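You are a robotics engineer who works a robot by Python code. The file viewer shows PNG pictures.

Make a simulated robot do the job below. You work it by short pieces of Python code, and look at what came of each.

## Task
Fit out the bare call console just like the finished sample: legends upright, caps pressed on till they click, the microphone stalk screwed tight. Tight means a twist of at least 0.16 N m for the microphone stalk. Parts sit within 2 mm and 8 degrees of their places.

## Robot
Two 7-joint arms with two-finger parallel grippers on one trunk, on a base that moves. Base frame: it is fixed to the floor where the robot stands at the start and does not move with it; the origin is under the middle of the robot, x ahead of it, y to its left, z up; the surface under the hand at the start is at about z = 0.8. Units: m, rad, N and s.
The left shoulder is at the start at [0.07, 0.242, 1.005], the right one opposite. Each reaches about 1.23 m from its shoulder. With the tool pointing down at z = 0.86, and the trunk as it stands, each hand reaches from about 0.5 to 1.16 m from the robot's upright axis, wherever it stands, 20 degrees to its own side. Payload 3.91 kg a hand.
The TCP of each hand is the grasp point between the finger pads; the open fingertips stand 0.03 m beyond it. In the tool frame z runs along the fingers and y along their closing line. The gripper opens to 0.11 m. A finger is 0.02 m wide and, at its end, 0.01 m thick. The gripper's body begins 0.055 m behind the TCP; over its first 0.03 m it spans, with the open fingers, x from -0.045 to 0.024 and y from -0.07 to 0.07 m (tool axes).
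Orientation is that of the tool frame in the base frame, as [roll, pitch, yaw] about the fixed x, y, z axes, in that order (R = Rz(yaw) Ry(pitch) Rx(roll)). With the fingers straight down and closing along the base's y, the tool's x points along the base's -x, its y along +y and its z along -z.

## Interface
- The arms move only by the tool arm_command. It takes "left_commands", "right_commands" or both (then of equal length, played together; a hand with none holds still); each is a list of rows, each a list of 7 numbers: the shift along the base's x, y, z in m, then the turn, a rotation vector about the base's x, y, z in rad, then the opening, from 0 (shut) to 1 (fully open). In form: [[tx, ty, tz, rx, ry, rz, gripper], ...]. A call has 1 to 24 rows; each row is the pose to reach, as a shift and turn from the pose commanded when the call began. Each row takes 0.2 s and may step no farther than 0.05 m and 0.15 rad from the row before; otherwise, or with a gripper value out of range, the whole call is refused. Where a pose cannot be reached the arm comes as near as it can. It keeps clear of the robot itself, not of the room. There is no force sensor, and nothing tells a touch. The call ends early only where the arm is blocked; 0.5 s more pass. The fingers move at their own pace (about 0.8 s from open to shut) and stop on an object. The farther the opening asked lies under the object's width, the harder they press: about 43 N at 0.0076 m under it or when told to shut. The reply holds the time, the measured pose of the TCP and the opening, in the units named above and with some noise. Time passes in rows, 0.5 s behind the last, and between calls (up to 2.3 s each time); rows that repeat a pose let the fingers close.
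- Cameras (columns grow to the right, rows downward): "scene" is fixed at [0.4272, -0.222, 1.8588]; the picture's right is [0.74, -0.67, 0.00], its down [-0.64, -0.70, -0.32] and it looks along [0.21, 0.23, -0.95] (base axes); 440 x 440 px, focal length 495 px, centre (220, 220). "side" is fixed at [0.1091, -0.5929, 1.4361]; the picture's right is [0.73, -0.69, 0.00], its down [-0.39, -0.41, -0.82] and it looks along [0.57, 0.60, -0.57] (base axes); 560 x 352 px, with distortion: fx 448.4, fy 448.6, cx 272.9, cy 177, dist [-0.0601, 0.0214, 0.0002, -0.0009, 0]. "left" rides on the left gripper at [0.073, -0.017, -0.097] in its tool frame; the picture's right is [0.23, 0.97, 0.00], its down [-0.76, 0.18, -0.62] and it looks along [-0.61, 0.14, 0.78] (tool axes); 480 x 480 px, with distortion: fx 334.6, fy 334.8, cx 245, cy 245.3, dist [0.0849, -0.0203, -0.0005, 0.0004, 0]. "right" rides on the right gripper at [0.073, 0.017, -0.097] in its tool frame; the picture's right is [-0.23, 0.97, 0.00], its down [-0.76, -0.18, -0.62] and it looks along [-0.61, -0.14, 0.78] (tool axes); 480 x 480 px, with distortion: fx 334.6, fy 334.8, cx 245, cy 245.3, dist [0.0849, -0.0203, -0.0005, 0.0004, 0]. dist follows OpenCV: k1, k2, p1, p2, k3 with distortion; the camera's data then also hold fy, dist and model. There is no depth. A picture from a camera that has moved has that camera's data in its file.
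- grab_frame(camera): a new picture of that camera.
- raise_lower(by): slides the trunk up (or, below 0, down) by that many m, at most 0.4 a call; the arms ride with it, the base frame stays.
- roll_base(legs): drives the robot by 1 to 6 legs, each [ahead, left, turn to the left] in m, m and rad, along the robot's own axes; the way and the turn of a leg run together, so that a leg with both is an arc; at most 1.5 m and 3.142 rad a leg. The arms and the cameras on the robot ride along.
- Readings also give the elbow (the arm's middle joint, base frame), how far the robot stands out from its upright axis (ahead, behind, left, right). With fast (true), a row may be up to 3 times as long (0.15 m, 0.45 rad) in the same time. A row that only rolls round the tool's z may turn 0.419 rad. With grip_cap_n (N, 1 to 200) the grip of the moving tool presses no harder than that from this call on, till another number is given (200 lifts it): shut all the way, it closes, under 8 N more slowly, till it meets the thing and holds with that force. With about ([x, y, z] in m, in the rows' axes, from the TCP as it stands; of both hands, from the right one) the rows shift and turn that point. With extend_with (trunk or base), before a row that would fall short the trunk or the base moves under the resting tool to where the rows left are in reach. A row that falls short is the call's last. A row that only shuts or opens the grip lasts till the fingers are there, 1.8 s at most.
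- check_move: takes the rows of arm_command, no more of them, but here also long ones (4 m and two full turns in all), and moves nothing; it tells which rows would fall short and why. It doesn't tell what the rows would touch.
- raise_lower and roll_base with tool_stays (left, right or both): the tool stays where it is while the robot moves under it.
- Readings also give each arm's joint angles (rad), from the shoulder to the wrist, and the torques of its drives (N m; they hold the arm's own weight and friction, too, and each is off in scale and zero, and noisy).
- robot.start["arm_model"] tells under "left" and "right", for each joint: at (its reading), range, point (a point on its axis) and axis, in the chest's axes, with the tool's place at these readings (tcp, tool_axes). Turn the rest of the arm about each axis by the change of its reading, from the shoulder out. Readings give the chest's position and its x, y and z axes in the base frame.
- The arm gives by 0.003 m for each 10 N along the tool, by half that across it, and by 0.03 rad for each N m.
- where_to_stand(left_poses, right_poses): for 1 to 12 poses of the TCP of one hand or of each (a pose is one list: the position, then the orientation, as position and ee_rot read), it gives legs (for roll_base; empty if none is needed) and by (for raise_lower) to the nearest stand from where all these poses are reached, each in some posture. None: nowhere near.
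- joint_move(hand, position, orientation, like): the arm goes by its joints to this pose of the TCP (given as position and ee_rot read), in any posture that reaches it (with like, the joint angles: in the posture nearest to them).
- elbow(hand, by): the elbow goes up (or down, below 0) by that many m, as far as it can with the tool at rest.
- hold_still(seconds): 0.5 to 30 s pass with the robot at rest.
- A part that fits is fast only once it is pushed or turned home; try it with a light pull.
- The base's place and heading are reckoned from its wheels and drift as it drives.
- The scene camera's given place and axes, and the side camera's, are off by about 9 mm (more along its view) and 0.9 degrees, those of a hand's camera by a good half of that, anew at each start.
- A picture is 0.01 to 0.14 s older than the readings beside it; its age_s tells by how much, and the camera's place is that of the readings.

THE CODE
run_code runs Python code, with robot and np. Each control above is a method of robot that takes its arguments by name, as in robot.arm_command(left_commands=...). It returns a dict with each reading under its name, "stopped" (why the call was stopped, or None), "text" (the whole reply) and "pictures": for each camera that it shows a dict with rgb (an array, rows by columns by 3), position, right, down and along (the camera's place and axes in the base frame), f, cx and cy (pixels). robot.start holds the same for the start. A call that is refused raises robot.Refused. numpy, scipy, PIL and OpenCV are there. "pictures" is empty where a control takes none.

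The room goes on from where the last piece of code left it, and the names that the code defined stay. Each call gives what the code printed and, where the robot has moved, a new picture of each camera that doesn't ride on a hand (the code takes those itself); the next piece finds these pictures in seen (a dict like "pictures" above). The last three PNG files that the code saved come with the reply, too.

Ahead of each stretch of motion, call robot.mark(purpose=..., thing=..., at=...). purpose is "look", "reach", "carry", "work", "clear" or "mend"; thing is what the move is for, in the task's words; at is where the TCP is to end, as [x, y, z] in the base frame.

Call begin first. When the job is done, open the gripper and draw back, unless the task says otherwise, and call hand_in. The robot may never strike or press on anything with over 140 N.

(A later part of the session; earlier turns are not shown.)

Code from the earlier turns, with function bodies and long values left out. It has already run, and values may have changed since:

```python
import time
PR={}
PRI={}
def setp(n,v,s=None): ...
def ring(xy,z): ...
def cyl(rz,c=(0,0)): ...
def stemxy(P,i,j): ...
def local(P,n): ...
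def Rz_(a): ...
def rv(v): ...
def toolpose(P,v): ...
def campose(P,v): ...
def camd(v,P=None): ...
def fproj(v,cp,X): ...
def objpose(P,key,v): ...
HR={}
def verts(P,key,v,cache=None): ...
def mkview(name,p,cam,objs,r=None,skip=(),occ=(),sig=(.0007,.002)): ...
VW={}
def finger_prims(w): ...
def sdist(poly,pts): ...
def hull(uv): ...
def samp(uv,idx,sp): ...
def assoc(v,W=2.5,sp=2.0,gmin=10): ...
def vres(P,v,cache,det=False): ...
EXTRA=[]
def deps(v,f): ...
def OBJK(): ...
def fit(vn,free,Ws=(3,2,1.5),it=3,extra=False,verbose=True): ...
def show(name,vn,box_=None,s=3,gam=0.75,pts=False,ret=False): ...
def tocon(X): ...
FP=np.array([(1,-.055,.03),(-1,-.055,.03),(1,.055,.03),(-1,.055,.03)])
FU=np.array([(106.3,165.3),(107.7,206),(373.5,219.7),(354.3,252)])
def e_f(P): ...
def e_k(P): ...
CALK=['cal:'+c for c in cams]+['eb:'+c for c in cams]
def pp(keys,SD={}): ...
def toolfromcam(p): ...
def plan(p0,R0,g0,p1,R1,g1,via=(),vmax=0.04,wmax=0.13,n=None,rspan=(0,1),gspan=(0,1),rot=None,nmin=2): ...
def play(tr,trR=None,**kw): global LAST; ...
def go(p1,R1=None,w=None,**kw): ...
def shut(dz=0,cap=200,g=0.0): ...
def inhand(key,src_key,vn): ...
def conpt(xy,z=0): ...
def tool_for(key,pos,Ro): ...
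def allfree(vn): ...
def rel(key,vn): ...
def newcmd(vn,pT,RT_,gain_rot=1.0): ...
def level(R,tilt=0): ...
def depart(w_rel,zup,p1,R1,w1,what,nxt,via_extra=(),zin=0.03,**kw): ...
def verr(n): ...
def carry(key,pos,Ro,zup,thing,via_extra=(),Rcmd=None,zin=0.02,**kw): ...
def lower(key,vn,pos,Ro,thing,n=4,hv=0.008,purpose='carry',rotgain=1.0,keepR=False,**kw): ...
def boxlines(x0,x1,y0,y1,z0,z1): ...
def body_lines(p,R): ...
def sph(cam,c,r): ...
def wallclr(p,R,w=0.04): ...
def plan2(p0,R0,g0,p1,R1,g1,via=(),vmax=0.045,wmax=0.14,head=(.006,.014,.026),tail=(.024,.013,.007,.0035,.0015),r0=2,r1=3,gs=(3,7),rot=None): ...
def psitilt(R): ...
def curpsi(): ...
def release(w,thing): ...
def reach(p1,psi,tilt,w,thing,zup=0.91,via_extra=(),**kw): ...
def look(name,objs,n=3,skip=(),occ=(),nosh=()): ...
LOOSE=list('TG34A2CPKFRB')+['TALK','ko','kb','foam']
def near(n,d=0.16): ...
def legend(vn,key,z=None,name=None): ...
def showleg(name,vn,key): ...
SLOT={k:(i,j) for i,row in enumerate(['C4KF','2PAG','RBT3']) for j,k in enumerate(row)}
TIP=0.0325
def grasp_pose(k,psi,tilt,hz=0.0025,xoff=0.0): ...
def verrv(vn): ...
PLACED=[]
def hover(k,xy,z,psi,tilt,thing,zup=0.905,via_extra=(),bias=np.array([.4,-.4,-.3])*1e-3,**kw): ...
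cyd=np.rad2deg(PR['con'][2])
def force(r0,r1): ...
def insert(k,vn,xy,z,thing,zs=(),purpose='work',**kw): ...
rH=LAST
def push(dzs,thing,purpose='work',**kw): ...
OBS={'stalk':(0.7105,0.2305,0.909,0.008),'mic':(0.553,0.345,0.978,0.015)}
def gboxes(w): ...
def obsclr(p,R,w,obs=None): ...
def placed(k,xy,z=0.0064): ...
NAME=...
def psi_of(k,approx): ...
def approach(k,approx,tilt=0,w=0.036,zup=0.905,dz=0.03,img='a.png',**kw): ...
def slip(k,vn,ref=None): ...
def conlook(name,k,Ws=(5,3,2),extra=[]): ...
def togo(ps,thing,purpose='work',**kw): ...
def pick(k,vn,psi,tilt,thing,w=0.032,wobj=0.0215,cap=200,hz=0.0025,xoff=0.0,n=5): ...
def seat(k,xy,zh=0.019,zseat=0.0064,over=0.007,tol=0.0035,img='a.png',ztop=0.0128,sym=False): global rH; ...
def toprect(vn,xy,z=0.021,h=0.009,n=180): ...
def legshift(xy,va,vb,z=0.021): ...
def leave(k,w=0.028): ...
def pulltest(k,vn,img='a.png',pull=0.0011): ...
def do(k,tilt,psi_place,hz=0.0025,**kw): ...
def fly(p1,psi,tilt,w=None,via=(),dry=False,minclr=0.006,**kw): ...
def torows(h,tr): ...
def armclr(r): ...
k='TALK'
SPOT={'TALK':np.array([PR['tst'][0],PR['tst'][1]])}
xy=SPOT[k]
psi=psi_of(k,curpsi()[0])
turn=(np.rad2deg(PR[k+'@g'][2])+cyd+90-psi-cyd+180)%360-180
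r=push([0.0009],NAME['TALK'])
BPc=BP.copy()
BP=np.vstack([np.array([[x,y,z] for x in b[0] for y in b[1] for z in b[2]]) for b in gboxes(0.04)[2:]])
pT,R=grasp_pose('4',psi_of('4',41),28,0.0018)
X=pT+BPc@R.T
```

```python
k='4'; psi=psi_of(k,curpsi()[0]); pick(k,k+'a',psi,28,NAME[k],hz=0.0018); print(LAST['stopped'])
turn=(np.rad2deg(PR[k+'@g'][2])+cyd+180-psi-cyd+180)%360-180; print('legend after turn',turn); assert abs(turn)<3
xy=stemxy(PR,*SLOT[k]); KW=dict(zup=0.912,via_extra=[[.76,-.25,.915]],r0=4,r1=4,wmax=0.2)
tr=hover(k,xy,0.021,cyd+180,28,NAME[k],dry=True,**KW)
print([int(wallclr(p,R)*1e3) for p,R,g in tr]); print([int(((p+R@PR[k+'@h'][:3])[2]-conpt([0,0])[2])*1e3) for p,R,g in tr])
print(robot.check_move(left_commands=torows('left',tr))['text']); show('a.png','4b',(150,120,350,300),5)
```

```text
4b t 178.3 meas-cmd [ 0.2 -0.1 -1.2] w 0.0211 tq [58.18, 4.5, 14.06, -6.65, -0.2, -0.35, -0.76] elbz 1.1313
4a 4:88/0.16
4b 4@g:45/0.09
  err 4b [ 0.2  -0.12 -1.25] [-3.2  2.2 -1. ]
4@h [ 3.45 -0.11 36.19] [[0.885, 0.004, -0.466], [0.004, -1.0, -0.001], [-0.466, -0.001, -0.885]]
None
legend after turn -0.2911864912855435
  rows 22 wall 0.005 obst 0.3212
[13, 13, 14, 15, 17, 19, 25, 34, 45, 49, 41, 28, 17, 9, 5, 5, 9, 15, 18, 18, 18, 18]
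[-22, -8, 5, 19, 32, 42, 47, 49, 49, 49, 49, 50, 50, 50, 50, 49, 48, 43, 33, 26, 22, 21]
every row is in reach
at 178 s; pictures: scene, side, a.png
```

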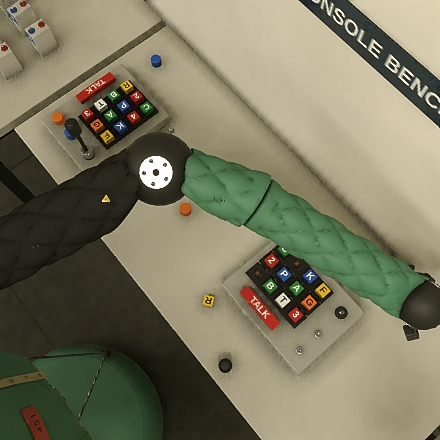

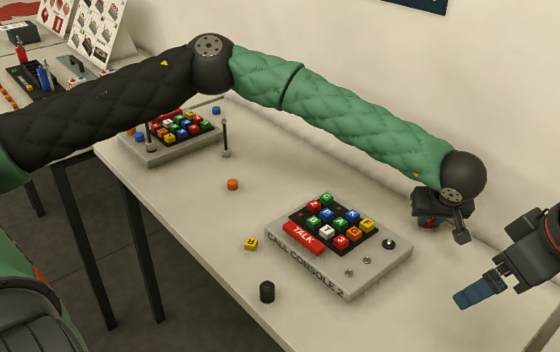

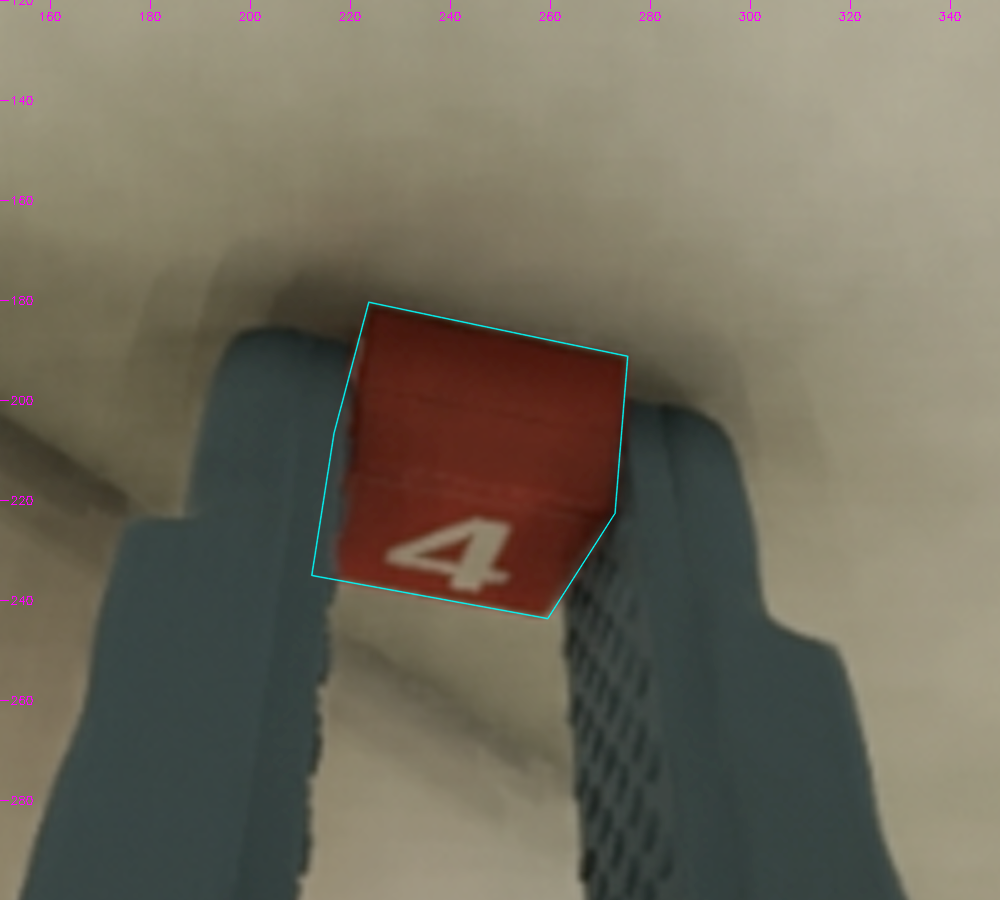

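```python
KW=dict(zup=0.912,via_extra=[[.735,-.25,.915],[.70,-.19,.915]],r0=4,r1=4,wmax=0.19)
tr=hover(k,xy,0.021,cyd+180,28,NAME[k],dry=True,**KW); w_=[int(wallclr(p,R)*1e3) for p,R,g in tr]; print(w_); assert min(w_)>=12 and len(tr)<=24
hover(k,xy,0.021,cyd+180,28,NAME[k],fast=True,**KW); seat(k,xy,zh=0.021); print(armclr(LAST))
```

```text
rows 23 wall 0.0136 obst 0.3212
[13, 13, 14, 16, 20, 25, 33, 44, 57, 65, 69, 59, 51, 45, 41, 38, 35, 27, 20, 18, 18, 18, 18]
  rows 23 wall 0.0136 obst 0.3212
4c t 183.2 meas-cmd [2.4 0.3 0.3] w 0.0211 tq [58.28, 0.78, 15.73, -4.85, 0.72, -0.42, -0.81] elbz 1.1599
4c con:14/2.12 C@c:32/0.93 K@c:29/0.31 2@c:27/1.88 T@c:4/0.51 G@c:28/0.34 3@c:7/0.13 B@c:4/0.29 F@c:66/0.42 A@c:1/0.04 P@c:4/0.13 TALK@c:30/0.39 s1@c:38/0.14 s2@c:16/0.10 s3@c:20/0.17
  err 4c [ 4.75 -0.45 -1.27] [ 3.   1.  -1.6]
rel 4@h 4c [42.31 19.32 20.04] [ 0.12  0.28 -0.32]
Traceback (most recent call last):
  File "code77", line 4, in <module>
    hover(k,xy,0.021,cyd+180,28,NAME[k],fast=True,**KW); seat(k,xy,zh=0.021); print(armclr(LAST))
                                                         ~~~~^^^^^^^^^^^^^^^
  File "code53", line 23, in seat
    if not ok: show(img,k+'c'); raise RuntimeError('hover is off')
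                                ^^^^^^^^^^^^^^^^^^^^^^^^^^^^^^^^^^
RuntimeError: hover is off
at 183 s; pictures: scene, side, a.png
```

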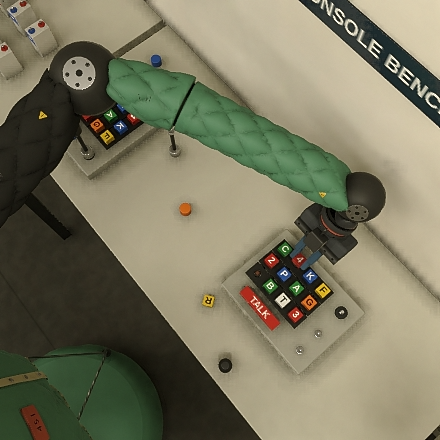

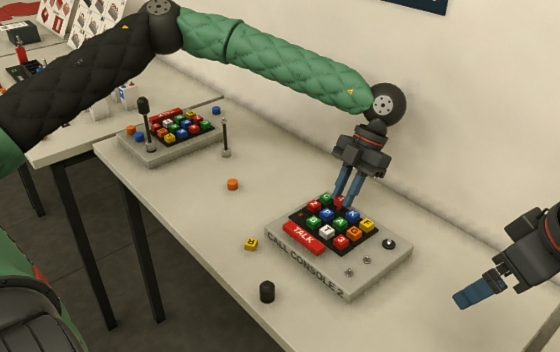

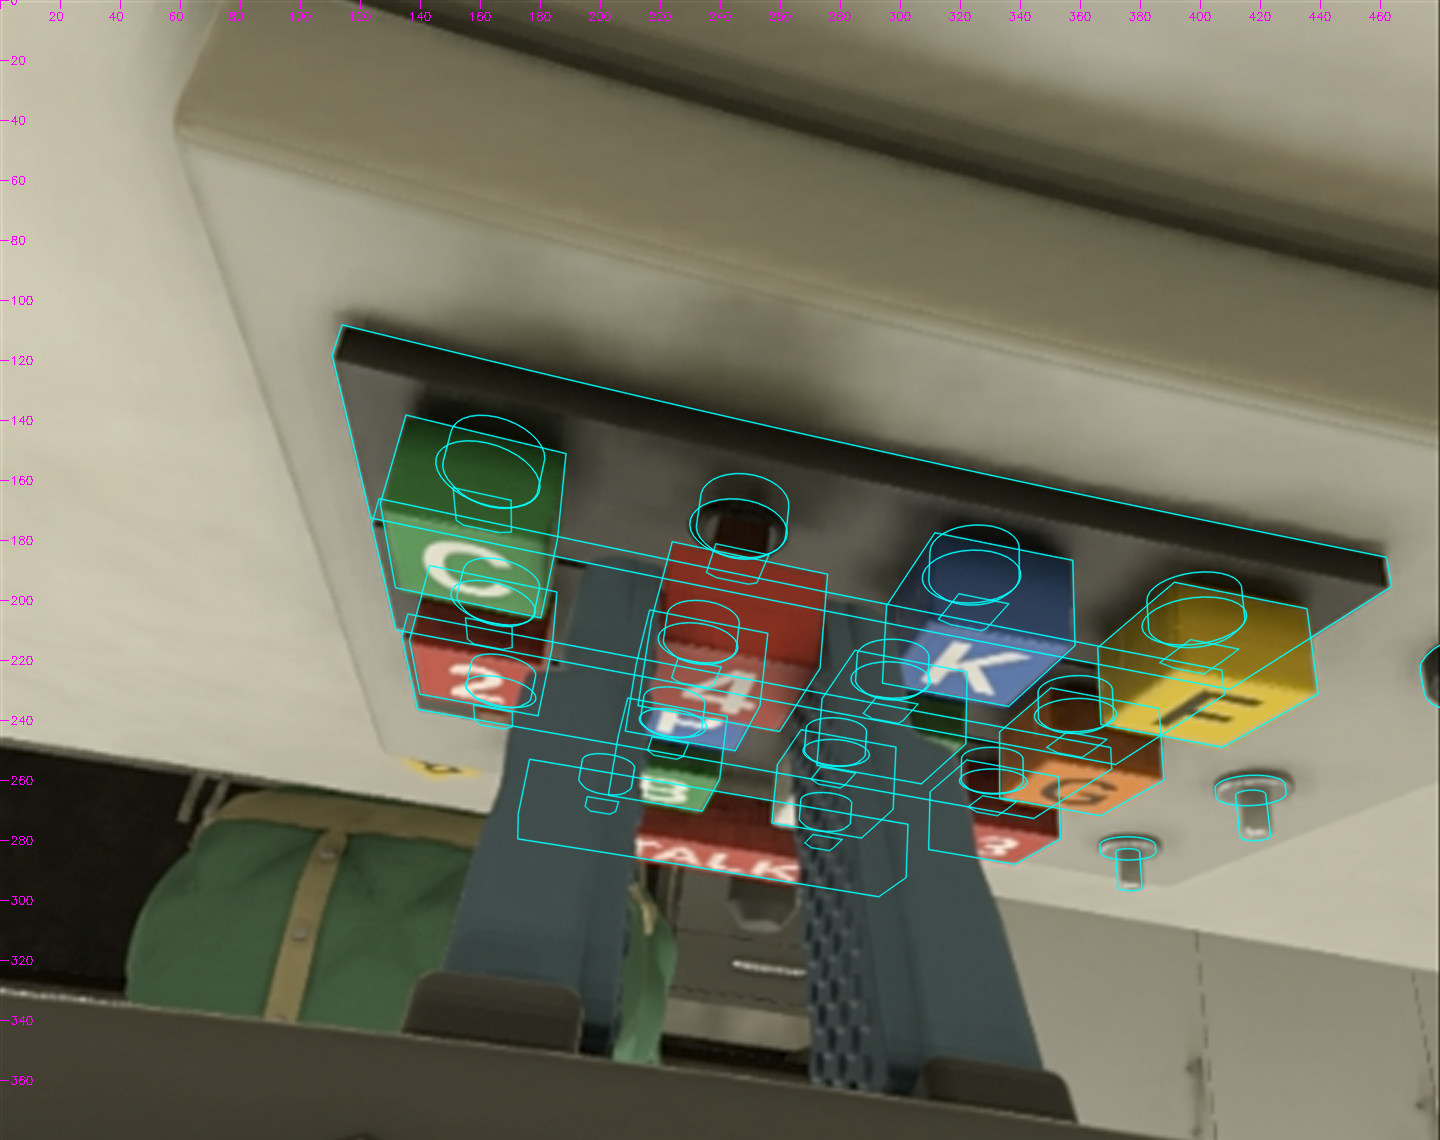

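```python
import copy
BK=copy.deepcopy(PR)
setp('fz',0.030,0.003); setp('fx',0,0.001)
def e_f(P):
    v=VW['l0']; p,R=toolpose(P,v); F=FP*[P['fw'][0],1,0]+[P['fx'][0],0,P['fz'][0]]; return ((fproj(v,campose(P,v),p+F@R.T)-FU)/0.7).ravel()
EXTRA[:]=[(e_f,{'cal:left','fw','fz','fx'}),(e_k,{'cal:scene','cal:side','cal:right'})]
for k in PLACED:
    xy_=stemxy(PR,*SLOT[k]) if k in SLOT else SPOT[k]; old=PR[k+'@c'].copy(); setp(k+'@c',[xy_[0],xy_[1],.0065,0,0,0],[.0001,.0001,.0002,.002,.002,.015]); PR[k+'@c'][5]=old[5]
vn=['sc0','sd0','r0','l0','s1a','s1b','s1c','s1e','s1f','s2a','s2e','s2f','s3e','s3h','Ca','Cc','Ch','Ka','Kc','2a','2c','2l','Ta','Tb','Tc','Te','Gc','Ge','3a','3b','3c','3e','Bc','Be','Fc','Fe','Ac','Ae','Pc','Pe','TALKc','TALKe','4a','4c']
for n in vn:
    v=VW[n]; v['s']=0.9 if v['cam']=='left' else 0.6
    if n[-1] in 'ehl' and n[0] not in 's' and n!='l0': PRI['v:'+n][1][3:]=0.002
    for q in list(v['objs']):
        if '@h' in q and len(q)==3: v['objs'].remove(q); v['occ'].append(q)
fr=[f for f in allfree(vn)]+['zt','hcon','pitch','cap','stem','tst','mic','micd','fw','fz','fx']+CALK
t0=time.time(); SD=fit(vn,fr,Ws=(2.5,1.5),it=2,extra=True,verbose=False); print(time.time()-t0)
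for f in ['con','zt','hcon','cap','stem','mic','micd','fw','fz','fx','cal:left','eb:left']: print(f,(BK.get(f,0*PR[f])*1e3).round(2),'->',(PR[f]*1e3).round(2),'+-',(SD[f]*1e3).round(2))
for n in vn:
    if 'v:'+n in PR: print(n,(PR['v:'+n]*1e3).round(1),end=' | ')
```

```text
56.11601758003235
con [ 673.76 -171.75  -58.65] -> [ 673.25 -172.18  -58.34] +- [0.12 0.11 0.67]
zt [797.97] -> [798.46] +- [0.39]
hcon [30.08] -> [30.27] +- [0.13]
cap [21.58 21.56 14.56] -> [21.77 21.56 14.57] +- [0.03 0.04 0.04]
stem [ 6.93  6.45  8.07 12.82  1.5 ] -> [ 6.94  6.38  8.09 12.76  1.46] +- [0.02 0.09 0.03 0.1  0.09]
mic [  38.86 -114.11] -> [  39.   -114.05] +- [0.08 0.05]
micd [12.97  4.65  4.   12.  ] -> [12.87  5.02  4.   12.  ] +- [0.03 0.11 3.   3.  ]
fw [9.34] -> [9.28] +- [0.17]
fz [0.] -> [28.97] +- [0.49]
fx [0.] -> [1.26] +- [0.26]
cal:left [ 0.49 -7.77  3.06 -4.5   4.84  3.72] -> [ 0.96 -8.09  2.01 -5.15  3.33  3.76] +- [0.13 0.28 0.28 0.39 0.54 0.48]
eb:left [-143.36] -> [-126.71] +- [19.18]
l0 [-0.3  0.1  0.7  0.2  0.2 -0.8] | s1a [-0.1  0.2 -0.8  0.4 -0.5 -0.7] | s1b [ 0.2  0.3  0.2  0.1 -0.8  0.2] | s1c [-0.4 -0.6 -0.7  0.3  0.3 -0.7] | s1e [-0.5  0.2  0.2 -0.1  1.5  1.3] | s1f [ 0.5  0.9 -0.  -0.8 -0.1  0.8] | s2a [-0.2 -0.  -0.1 -0.2 -0.9  0.9] | s2e [-0.5  0.2 -0.5 -0.   1.1  0.9] | s2f [-0.4  0.2  0.2 -0.1  0.7  1.7] | s3e [-0.2 -0.4 -0.   1.1  0.7  2.3] | s3h [-0.2  0.2  0.8  0.5  0.9  1.3] | Ca [ 0.4 -0.2  0.1 -0.5 -0.5  0.5] | Cc [ 1.  -0.1  0.1 -0.2  0.1  0.3] | Ch [ 0.1 -0.   0.4 -0.8 -0.3  0.4] | Ka [ 0.3 -0.  -0.2 -0.4 -0.   0.1] | Kc [ 0.1  0.2 -0.3  0.3  0.6  0.6] | 2a [ 0.2  0.3  0.1 -1.  -0.2  0.3] | 2c [-1.3  0.3  0.1 -0.3 -0.3  0.2] | 2l [ 0.7 -0.7 -0.1 -0.4 -1.8 -2.2] | Ta [-0.2 -0.5  0.6 -0.1  0.  -0.3] | Tb [-0.2  0.9 -0.1 -0.1 -0.2  0.1] | Tc [ 0.2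  0.4  0.5 -0.1  0.3 -1.5] | Te [ 0.5 -0.4  0.3 -0.4  1.1 -1.6] | Gc [ 0.6  0.   0.2 -0.4  0.2 -1.2] | Ge [-0.3 -0.3 -0.3 -0.7 -0.1 -2. ] | 3a [-0.5  0.6  0.5 -0.2  0.1  0.2] | 3b [-1.   0.2  0.6 -0.1 -0.1 -0.1] | 3c [ 0.8 -0.3  0.6  0.1  0.2 -0.6] | 3e [-0.4 -0.1 -0.4  1.4  1.5 -0.4] | Bc [ 0.9  0.4 -0.3  0.   1.1 -0.1] | Be [ 0.8 -0.1 -0.6 -0.2  2.2 -0.1] | Fc [ 0.8 -0.3  0.3 -0.1 -0.  -0.7] | Fe [ 0.4  0.1 -0.1 -0.4  0.7 -1.6] | Ac [ 0.1 -0.  -0.2  0.2  0.7 -0.9] | Ae [ 0.6  0.   0.4 -0.5  1.3  1. ] | Pc [-0.3  0.5  0.  -0.   0.7 -1.1] | Pe [ 0.4  0.1 -0.5  0.9  0.1 -0.8] | TALKc [ 0.9  0.3  0.   1.5 -0.5  1.1] | TALKe [ 1.1 -0.4 -1.   1.8 -0.4  0.6] | 4a [-0.4 -0.6  0.1 -0.1  0.  -0.1] | 4c [ 0.8 -1.1 -0.9 -0.5 -0.6 -0. ] |
at 183 s; pictures: none, as the robot has not moved
```

```python
import inspect
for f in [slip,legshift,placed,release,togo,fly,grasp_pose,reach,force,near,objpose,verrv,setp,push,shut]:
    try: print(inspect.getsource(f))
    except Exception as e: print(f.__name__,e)
print(PR['4@h'],PR['4@g'],PR['4'],PRI['4@h'])
print(PR['con'],cyd, xy, stemxy(PR,*SLOT['4']))
e,a=rel('4@h','4c')
```

```text
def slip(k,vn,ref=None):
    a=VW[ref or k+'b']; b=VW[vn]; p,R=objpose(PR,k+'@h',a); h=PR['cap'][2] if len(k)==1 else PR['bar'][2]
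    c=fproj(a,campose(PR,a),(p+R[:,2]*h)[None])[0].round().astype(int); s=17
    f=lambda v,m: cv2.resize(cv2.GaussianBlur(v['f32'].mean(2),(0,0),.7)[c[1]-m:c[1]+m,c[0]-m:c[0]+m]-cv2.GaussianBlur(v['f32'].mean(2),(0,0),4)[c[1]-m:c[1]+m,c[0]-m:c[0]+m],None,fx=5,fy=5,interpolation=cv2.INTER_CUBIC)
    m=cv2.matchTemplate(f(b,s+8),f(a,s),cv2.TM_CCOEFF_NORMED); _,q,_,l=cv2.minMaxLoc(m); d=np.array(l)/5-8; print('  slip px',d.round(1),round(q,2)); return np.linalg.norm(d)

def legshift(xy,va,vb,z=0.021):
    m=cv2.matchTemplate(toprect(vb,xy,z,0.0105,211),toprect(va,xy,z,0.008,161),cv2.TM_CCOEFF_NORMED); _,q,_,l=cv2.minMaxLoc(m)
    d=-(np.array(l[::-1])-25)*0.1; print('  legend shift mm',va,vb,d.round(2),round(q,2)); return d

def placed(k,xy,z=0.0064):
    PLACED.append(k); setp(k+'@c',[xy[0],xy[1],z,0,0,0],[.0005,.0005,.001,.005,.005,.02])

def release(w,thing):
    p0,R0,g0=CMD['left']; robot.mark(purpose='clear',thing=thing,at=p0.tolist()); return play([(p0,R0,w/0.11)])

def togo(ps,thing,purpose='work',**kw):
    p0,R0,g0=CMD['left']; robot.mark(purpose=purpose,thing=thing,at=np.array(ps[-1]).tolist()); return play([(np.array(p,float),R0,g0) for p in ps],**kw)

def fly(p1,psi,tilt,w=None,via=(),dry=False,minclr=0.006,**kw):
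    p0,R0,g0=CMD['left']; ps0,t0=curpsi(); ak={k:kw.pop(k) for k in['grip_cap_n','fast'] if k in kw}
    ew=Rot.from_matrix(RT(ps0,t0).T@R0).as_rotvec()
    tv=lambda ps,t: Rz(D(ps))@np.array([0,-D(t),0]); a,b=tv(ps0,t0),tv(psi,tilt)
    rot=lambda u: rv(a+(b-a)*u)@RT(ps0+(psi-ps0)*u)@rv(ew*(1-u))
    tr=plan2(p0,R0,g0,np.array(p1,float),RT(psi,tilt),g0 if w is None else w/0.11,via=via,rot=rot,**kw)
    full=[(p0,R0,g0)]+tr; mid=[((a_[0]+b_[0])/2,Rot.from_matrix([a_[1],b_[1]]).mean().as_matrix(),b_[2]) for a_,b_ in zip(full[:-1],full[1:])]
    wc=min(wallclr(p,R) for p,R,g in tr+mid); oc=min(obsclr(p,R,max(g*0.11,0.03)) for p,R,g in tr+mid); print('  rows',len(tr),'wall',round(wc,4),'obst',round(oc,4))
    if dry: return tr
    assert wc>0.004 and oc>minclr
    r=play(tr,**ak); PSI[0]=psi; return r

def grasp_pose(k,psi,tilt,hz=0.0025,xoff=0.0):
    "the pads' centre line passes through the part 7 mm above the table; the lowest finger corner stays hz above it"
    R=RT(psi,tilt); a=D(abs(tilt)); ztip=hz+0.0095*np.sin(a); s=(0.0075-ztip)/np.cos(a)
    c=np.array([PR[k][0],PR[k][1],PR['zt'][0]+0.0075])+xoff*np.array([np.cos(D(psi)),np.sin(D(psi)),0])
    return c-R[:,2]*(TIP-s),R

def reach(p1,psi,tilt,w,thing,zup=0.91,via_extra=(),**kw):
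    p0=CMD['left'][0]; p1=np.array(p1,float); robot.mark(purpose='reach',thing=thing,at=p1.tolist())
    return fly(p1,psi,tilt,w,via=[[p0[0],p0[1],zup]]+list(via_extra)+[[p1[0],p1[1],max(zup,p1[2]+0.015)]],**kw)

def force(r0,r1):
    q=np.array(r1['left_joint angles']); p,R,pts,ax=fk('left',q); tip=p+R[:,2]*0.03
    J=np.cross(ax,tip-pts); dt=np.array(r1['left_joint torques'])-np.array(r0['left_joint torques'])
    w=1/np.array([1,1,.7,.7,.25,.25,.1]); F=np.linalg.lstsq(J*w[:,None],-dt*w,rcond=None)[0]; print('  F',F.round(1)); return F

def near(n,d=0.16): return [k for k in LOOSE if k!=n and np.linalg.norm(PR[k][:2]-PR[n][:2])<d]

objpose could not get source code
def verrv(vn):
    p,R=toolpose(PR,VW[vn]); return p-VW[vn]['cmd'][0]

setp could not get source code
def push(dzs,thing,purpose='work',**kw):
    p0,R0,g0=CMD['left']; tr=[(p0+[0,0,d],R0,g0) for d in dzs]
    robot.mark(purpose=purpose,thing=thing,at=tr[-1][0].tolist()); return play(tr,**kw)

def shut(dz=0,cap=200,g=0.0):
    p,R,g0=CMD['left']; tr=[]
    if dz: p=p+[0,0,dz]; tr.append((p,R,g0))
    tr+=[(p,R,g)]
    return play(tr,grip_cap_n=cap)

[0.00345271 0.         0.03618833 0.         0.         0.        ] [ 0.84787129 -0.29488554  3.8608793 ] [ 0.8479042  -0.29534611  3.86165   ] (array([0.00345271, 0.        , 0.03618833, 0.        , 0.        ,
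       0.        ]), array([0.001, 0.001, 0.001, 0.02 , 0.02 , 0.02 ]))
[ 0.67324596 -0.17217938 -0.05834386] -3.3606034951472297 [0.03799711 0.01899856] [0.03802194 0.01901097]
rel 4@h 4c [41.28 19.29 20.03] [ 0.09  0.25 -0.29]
at 183 s; pictures: none, as the robot has not moved
```

```python
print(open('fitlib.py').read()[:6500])
print(VW['4a']['objs'],VW['4b']['objs'])
SD=fit(['4a','4b'],['v:4a','v:4b','4','4@g'],Ws=(3,2,1.5)); verr('4a'); verr('4b')
inhand('4@h','4@g','4b'); print(PR['4@h'])
cyd=np.rad2deg(PR['con'][2]); xy=stemxy(PR,*SLOT['4'])
fit(['4c'],['v:4c']); verr('4c'); rel('4@h','4c'); slip('4','4c')
show('a.png','4c')
```

```text
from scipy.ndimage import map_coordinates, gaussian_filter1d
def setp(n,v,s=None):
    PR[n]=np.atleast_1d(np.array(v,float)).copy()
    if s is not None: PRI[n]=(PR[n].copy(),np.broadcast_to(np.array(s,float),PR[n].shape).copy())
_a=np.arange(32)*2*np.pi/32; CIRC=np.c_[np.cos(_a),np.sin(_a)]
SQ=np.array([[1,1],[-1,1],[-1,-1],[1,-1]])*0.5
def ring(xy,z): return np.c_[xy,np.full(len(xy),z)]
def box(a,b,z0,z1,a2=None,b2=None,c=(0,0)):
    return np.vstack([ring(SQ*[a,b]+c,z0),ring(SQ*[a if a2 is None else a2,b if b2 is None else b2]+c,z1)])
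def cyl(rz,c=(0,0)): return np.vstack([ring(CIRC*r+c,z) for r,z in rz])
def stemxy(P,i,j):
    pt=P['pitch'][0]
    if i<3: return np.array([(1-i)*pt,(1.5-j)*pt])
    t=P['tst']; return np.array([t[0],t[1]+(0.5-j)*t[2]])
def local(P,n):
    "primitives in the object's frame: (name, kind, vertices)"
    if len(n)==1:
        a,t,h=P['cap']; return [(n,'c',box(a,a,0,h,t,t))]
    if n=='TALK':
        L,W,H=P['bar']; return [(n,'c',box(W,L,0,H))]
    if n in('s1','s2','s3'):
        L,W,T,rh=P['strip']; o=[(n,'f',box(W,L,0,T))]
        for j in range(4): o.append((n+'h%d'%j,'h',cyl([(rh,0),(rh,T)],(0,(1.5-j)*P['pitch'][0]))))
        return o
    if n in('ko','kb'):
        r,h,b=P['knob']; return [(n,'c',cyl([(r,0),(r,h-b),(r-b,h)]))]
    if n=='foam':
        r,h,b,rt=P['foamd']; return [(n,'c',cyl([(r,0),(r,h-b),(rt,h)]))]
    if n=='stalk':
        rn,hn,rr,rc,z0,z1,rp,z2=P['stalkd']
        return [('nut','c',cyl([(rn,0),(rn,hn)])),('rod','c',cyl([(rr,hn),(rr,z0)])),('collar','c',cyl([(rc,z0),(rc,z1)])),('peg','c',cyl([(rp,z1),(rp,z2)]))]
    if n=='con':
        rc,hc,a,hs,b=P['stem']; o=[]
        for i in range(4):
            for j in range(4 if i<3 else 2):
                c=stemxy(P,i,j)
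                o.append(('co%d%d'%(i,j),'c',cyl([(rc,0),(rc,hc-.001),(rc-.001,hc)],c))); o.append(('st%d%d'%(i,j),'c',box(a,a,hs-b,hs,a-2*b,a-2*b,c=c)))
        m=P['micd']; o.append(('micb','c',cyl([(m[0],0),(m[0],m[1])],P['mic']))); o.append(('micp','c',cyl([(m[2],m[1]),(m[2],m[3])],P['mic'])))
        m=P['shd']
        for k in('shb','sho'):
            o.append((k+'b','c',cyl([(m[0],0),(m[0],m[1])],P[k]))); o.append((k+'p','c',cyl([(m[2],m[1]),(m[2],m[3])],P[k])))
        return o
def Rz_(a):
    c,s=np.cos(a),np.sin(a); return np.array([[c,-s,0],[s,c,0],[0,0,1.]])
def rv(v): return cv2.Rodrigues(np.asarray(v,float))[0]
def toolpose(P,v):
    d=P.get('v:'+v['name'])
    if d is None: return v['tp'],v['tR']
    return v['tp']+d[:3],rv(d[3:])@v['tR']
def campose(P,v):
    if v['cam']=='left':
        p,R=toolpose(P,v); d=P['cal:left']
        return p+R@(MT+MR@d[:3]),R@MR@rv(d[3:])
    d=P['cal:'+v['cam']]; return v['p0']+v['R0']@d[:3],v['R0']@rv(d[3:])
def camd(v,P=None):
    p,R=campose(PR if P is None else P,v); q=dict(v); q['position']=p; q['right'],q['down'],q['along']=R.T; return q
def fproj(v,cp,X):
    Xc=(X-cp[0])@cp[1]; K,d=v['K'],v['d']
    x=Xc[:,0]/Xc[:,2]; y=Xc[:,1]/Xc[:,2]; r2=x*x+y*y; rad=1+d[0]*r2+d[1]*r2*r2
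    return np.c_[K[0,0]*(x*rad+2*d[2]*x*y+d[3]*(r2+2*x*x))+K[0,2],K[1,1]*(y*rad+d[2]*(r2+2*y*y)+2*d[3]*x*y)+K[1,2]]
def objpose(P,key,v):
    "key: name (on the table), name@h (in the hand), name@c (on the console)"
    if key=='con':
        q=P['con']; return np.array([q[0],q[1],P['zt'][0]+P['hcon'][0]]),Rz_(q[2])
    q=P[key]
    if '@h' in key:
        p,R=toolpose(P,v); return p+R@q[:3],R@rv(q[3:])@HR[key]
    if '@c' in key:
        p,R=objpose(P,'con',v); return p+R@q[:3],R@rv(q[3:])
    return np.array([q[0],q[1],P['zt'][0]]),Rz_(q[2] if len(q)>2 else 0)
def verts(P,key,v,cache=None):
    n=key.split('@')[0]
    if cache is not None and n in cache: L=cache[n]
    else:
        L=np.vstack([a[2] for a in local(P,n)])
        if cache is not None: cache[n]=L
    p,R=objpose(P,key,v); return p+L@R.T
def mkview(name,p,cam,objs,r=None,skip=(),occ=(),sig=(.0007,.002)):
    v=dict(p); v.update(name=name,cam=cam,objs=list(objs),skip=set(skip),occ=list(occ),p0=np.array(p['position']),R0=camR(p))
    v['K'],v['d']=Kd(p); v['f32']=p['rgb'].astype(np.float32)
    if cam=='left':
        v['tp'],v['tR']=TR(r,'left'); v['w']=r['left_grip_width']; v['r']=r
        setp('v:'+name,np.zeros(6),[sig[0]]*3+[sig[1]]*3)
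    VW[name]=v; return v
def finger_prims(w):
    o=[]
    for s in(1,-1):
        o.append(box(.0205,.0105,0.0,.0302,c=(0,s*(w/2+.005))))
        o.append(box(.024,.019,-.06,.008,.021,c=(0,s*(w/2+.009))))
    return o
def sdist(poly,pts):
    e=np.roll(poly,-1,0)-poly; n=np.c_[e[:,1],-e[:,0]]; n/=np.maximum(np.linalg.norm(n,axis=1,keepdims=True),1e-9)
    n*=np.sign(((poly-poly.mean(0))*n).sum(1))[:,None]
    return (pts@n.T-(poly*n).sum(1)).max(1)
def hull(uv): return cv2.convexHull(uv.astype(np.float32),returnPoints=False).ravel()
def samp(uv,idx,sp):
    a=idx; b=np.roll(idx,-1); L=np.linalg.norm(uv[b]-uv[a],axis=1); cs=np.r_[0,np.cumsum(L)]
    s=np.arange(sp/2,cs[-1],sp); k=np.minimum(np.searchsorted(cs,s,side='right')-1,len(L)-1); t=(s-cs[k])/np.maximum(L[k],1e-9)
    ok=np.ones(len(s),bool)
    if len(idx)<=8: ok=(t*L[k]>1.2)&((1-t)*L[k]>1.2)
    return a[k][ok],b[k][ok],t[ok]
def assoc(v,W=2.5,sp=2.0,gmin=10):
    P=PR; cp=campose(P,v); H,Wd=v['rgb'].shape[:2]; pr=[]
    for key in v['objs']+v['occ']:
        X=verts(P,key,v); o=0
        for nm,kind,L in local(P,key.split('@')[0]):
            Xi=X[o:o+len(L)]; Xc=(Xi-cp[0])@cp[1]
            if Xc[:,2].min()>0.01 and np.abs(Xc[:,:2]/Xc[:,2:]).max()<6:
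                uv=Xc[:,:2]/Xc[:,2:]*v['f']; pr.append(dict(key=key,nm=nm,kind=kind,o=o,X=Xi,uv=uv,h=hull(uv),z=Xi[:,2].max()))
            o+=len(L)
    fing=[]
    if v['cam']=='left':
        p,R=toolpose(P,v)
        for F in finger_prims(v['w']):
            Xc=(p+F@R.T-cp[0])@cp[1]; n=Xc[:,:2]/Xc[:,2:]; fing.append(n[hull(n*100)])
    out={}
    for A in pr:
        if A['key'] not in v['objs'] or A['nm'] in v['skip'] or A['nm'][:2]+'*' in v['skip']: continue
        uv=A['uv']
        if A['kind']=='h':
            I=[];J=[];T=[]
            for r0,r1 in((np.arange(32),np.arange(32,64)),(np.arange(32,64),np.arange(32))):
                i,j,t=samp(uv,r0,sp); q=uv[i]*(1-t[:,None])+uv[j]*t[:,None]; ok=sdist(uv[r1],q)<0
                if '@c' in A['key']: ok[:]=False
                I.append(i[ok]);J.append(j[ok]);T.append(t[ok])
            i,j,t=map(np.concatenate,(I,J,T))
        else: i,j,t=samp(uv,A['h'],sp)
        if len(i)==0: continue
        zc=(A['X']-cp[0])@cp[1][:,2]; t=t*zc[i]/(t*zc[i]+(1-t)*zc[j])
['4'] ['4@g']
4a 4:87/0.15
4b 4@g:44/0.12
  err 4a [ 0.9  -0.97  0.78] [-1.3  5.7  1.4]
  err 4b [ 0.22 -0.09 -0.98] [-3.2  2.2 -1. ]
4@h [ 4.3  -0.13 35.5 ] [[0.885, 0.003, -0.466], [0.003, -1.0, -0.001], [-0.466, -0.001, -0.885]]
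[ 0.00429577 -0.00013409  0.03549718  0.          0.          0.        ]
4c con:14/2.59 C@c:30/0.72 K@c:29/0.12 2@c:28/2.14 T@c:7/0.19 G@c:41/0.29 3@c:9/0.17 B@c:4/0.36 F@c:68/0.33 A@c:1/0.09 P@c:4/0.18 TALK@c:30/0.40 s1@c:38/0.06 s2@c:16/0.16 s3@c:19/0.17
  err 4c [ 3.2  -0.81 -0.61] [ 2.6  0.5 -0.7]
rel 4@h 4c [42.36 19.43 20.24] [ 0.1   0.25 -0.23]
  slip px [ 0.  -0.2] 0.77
at 183 s; pictures: a.png
```

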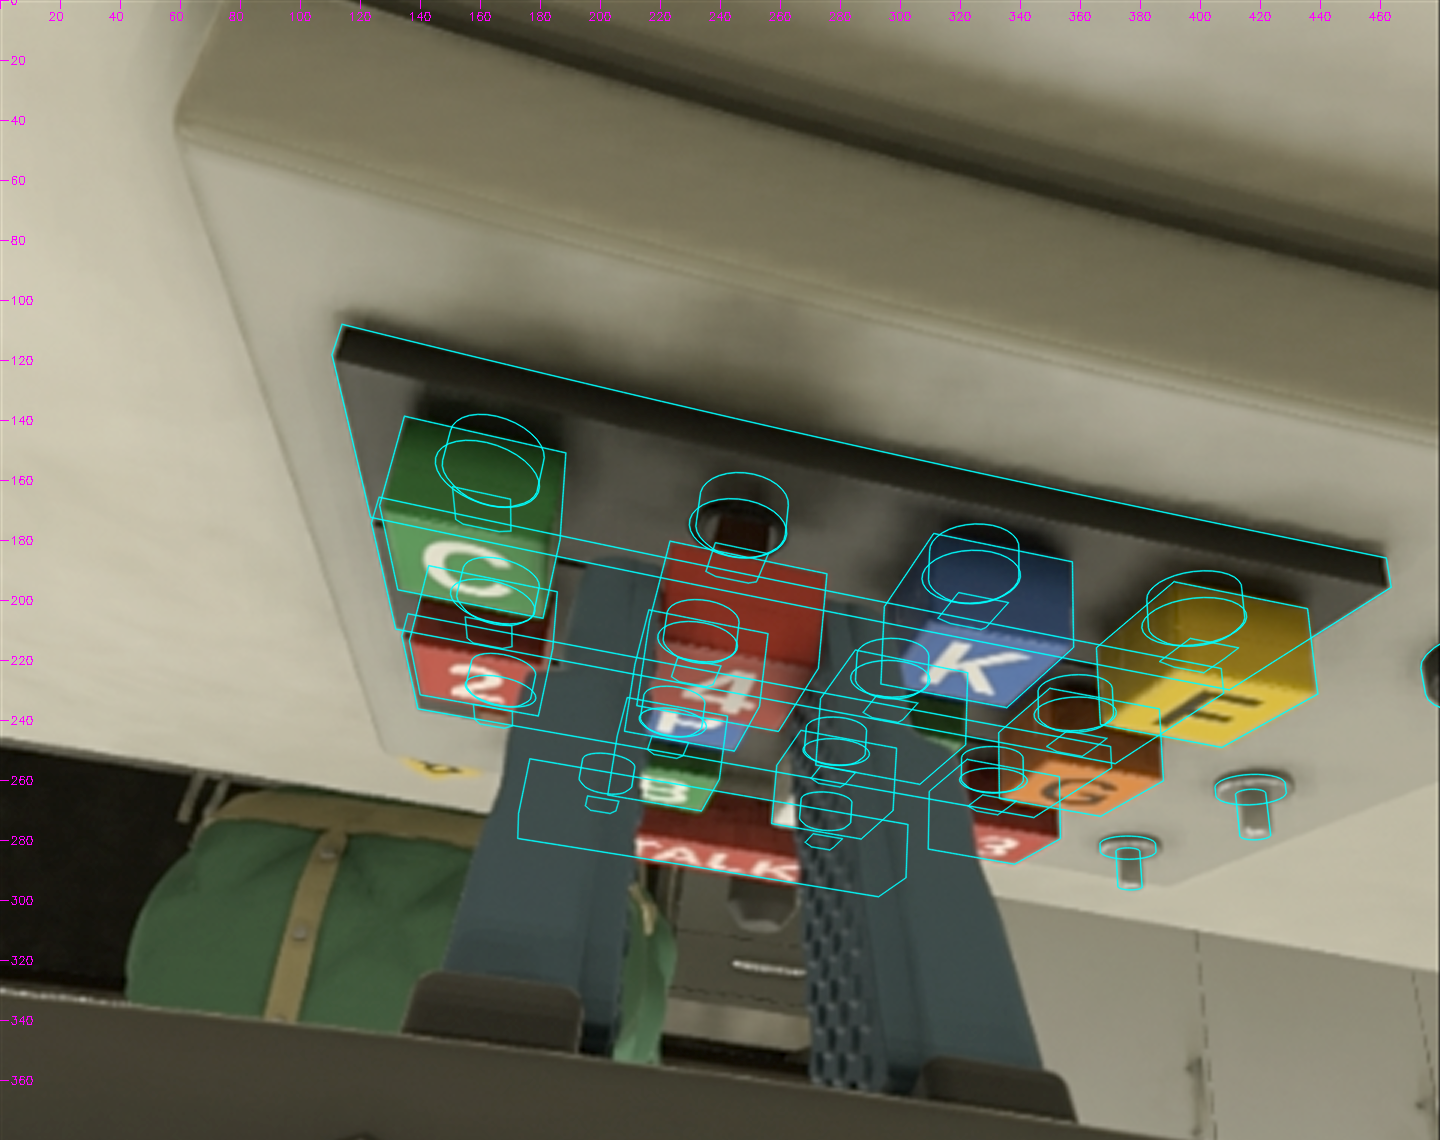

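```python
old=PR['4@h'].copy()
v=dict(VW['4c']); v['name']='4c2'; v['objs']=['4@h','K@c','F@c','s1@c']; v['occ']=[q for q in VW['4c']['objs'] if q not in v['objs'] and q!='con']; VW['4c2']=v
setp('v:4c2',PR['v:4c'],[.001]*3+[.002]*3)
setp('4@h',old,[.005,.005,.005,.02,.02,.02])
SD=fit(['4c2'],['v:4c2','4@h'],Ws=(2,1.5)); print((PR['4@h']*1e3).round(2),(SD['4@h']*1e3).round(2)); rel('4@h','4c2')
show('a.png','4c2',(180,130,380,300),s=6,pts=True)
print(PR['cap'],PR['eb:left'])
for q in PLACED:
    if q+'@h' in PR: print(q,(PR[q+'@h'][:3]*1e3).round(2), np.rad2deg(np.arccos(-HR[q+'@h'][2,2])).round(1))
sz=PR['4@h'].copy(); setp('4@h',old,[.001,.001,.001,.02,.02,.02])
```

```text
4c2 4@h:44/0.46 K@c:29/0.09 F@c:67/0.33 s1@c:38/0.07
[ 4.95 -0.23 34.64 -3.06 -2.96  6.24] [ 0.98  0.65  1.46 18.59 18.87 16.35]
rel 4@h 4c2 [43.28 19.47 20.71] [-0.2   0.41 -0.46]
[0.02176832 0.02155847 0.0145729 ] [-0.12670816]
C [ 0.92 -0.05 34.91] 0.3
K [-1.48 -0.04 35.98] 0.2
2 [-1.3  0.  34.7] 0.3
T [-0.25  0.   35.1 ] 7.8
G [ 0.08  0.   35.86] 7.7
3 [ 1.07  0.   38.01] 20.0
B [ 3.51  0.   37.8 ] 24.9
F [-1.67  0.   35.05] 0.1
A [ 1.12  0.   35.6 ] 0.3
P [-0.85  0.   35.35] 0.2
TALK [-2.38  0.   37.47] 19.8
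at 183 s; pictures: a.png
```

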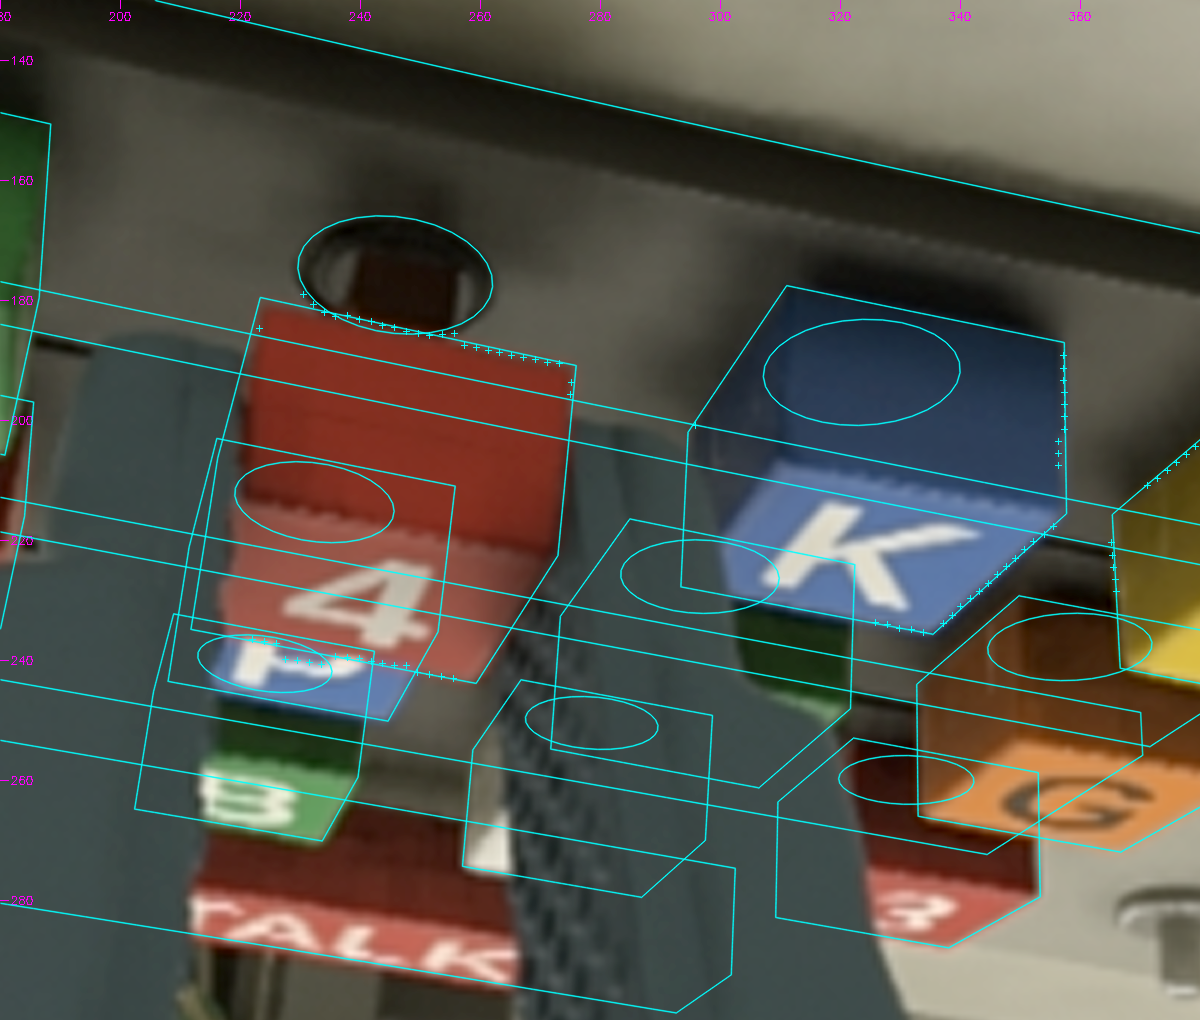

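```python
PR['4@h'][1]=0; print(PR['4@h'])
seat('4',xy,zh=0.021,tol=0.006)
```

```text
[0.00429577 0.         0.03549718 0.         0.         0.        ]
4c t 183.2 meas-cmd [2.4 0.3 0.3] w 0.0211 tq [58.28, 0.78, 15.73, -4.85, 0.72, -0.42, -0.81] elbz 1.1599
4c con:14/2.54 C@c:31/0.68 K@c:29/0.13 2@c:27/2.28 T@c:7/0.17 G@c:41/0.27 3@c:9/0.16 B@c:4/0.35 F@c:68/0.31 A@c:1/0.08 P@c:4/0.08 TALK@c:30/0.42 s1@c:38/0.06 s2@c:15/0.12 s3@c:19/0.14
  err 4c [ 3.23 -0.79 -0.6 ] [ 2.4  0.2 -0.9]
rel 4@h 4c [42.4  19.31 20.25] [ 0.08  0.23 -0.24]
  slip px [ 0.  -0.2] 0.77
  F [-0.5 -0.1 18.7]
4d t 184.7 meas-cmd [ 2.2 -0.2  7.5] w 0.0211 tq [46.42, -1.14, 7.35, -2.3, -1.14, -1.34, -0.73] elbz 1.1551
4d C@c:38/1.30 K@c:16/0.18 2@c:20/0.56 T@c:8/0.25 G@c:30/0.38 3@c:6/0.23 B@c:3/0.28 F@c:76/0.35 P@c:13/0.42 TALK@c:31/0.38 s1@c:38/0.09 s3@c:6/0.31
  err 4d [ 3.54 -0.72  6.74] [ 0.5 -0.1 -0.1]
rel 4@h 4d [38.34 19.03  6.73] [-0.03  0.21 -0.19]
  slip px [ 0.  -0.2] 0.5
rel 4@h 4d [38.34 19.03  6.73] [-0.03  0.21 -0.19]
  F [ 3.3  0.5 -3.8]
4e t 185.7 meas-cmd [ 1.4  0.4 -0.3] w 0.0211 tq [60.45, -0.01, 18.15, -3.26, 1.56, -0.11, -0.76] elbz 1.157
4e C@c:39/1.24 K@c:16/0.21 2@c:20/0.57 T@c:9/0.28 G@c:27/0.32 3@c:6/0.22 B@c:3/0.19 F@c:71/0.35 P@c:13/0.28 TALK@c:31/0.37 s1@c:38/0.11 s3@c:6/0.26
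  err 4e [ 2.41 -0.59 -1.3 ] [ 2.9 -3.4 -0.9]
rel 4@h 4e [38.33 18.97  6.78] [ 0.12  0.03 -0.24]
  slip px [ 0.  -0.2] 0.5
4 HOLDS
at 186 s; pictures: scene, side, a.png
```

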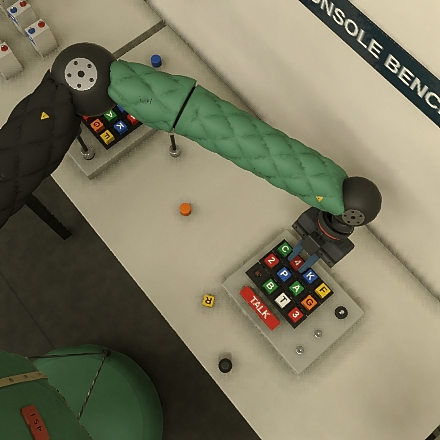

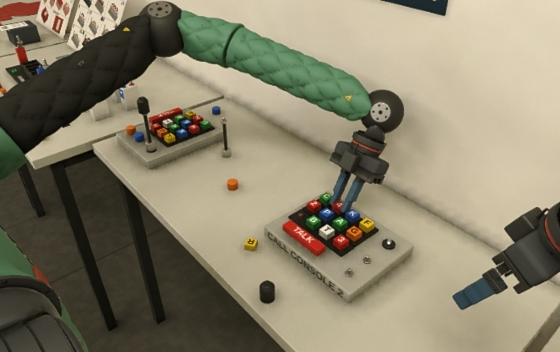

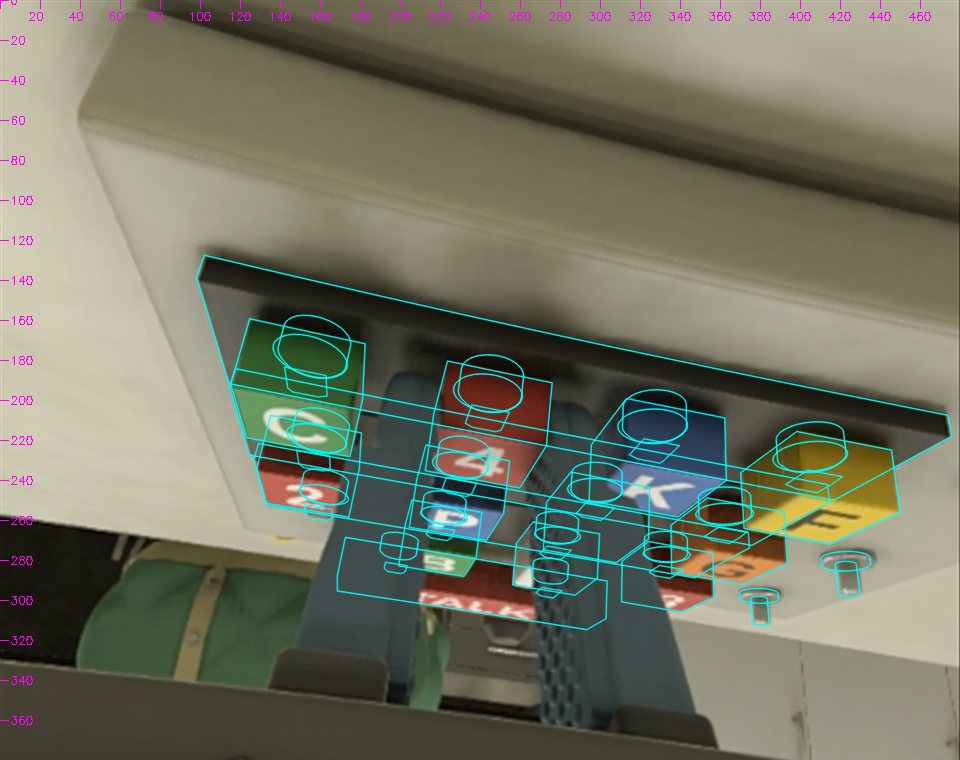

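```python
leave('4',0.0265)
print(PR['R'],np.rad2deg(PR['R'][2]),psi_of('R',121),OBS,LOOSE,TIP)
```

```text
4z t 186.6 meas-cmd [-0.2 -0.4  0.2] w 0.0259 tq [58.27, 0.66, 16.27, -4.88, 0.84, -0.35, -0.8] elbz 1.157
4z C@c:38/1.13 K@c:17/0.26 2@c:17/0.32 T@c:13/0.22 G@c:28/0.31 3@c:3/0.22 B@c:2/0.14 F@c:73/0.35 P@c:11/0.45 TALK@c:38/0.36 s1@c:38/0.13 s3@c:9/0.32
  err 4z [ 1.28 -0.98 -0.01] [ 2.6 -3.7 -0.4]
  legend shift mm 4e 4z [0.2 0.1] 0.99
[ 0.52645254 -0.08021593  3.69074989] 211.4643919684135 121.46439196841351 {'stalk': (0.7105, 0.2305, 0.909, 0.008), 'mic': (0.553, 0.345, 0.978, 0.015)} ['R', 'ko', 'kb', 'foam'] 0.0325
at 187 s; pictures: scene, side
```

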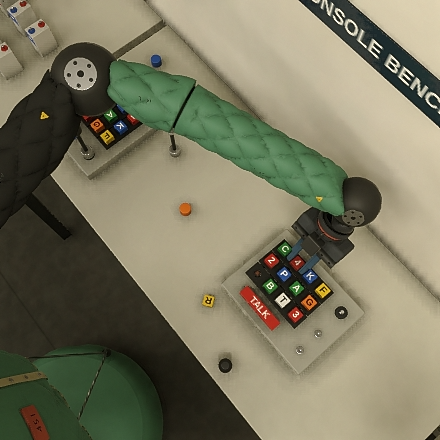

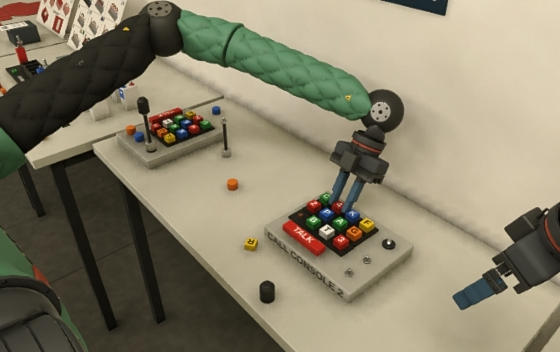

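```python
print(PR['tst'],PR['bar'],'gap R-TALK',-0.038-0.011-(PR['tst'][0]+PR['bar'][1]/2))
approach('R',121); print(armclr(LAST))
```

```text
[-8.40355932e-02 -5.37595897e-05  6.00698584e-02] [0.09946659 0.02136438 0.0145054 ] gap R-TALK 0.024353401196999205
  grasp clr 0.2856 0.288
  rows 15 wall 0.0217 obst 0.2848
Ra t 190.0 meas-cmd [ 2.2 -0.2 -0.7] w 0.0362 tq [47.54, -1.04, 15.21, -3.4, 0.3, -0.71, -0.75] elbz 1.2082
Ra R:79/0.15
  err Ra [ 2.22 -0.2  -0.5 ] [3.  2.5 0.3]
  moved [ 1.4 -0.2 -1.3]
0.136
at 190 s; pictures: scene, side, a.png
```

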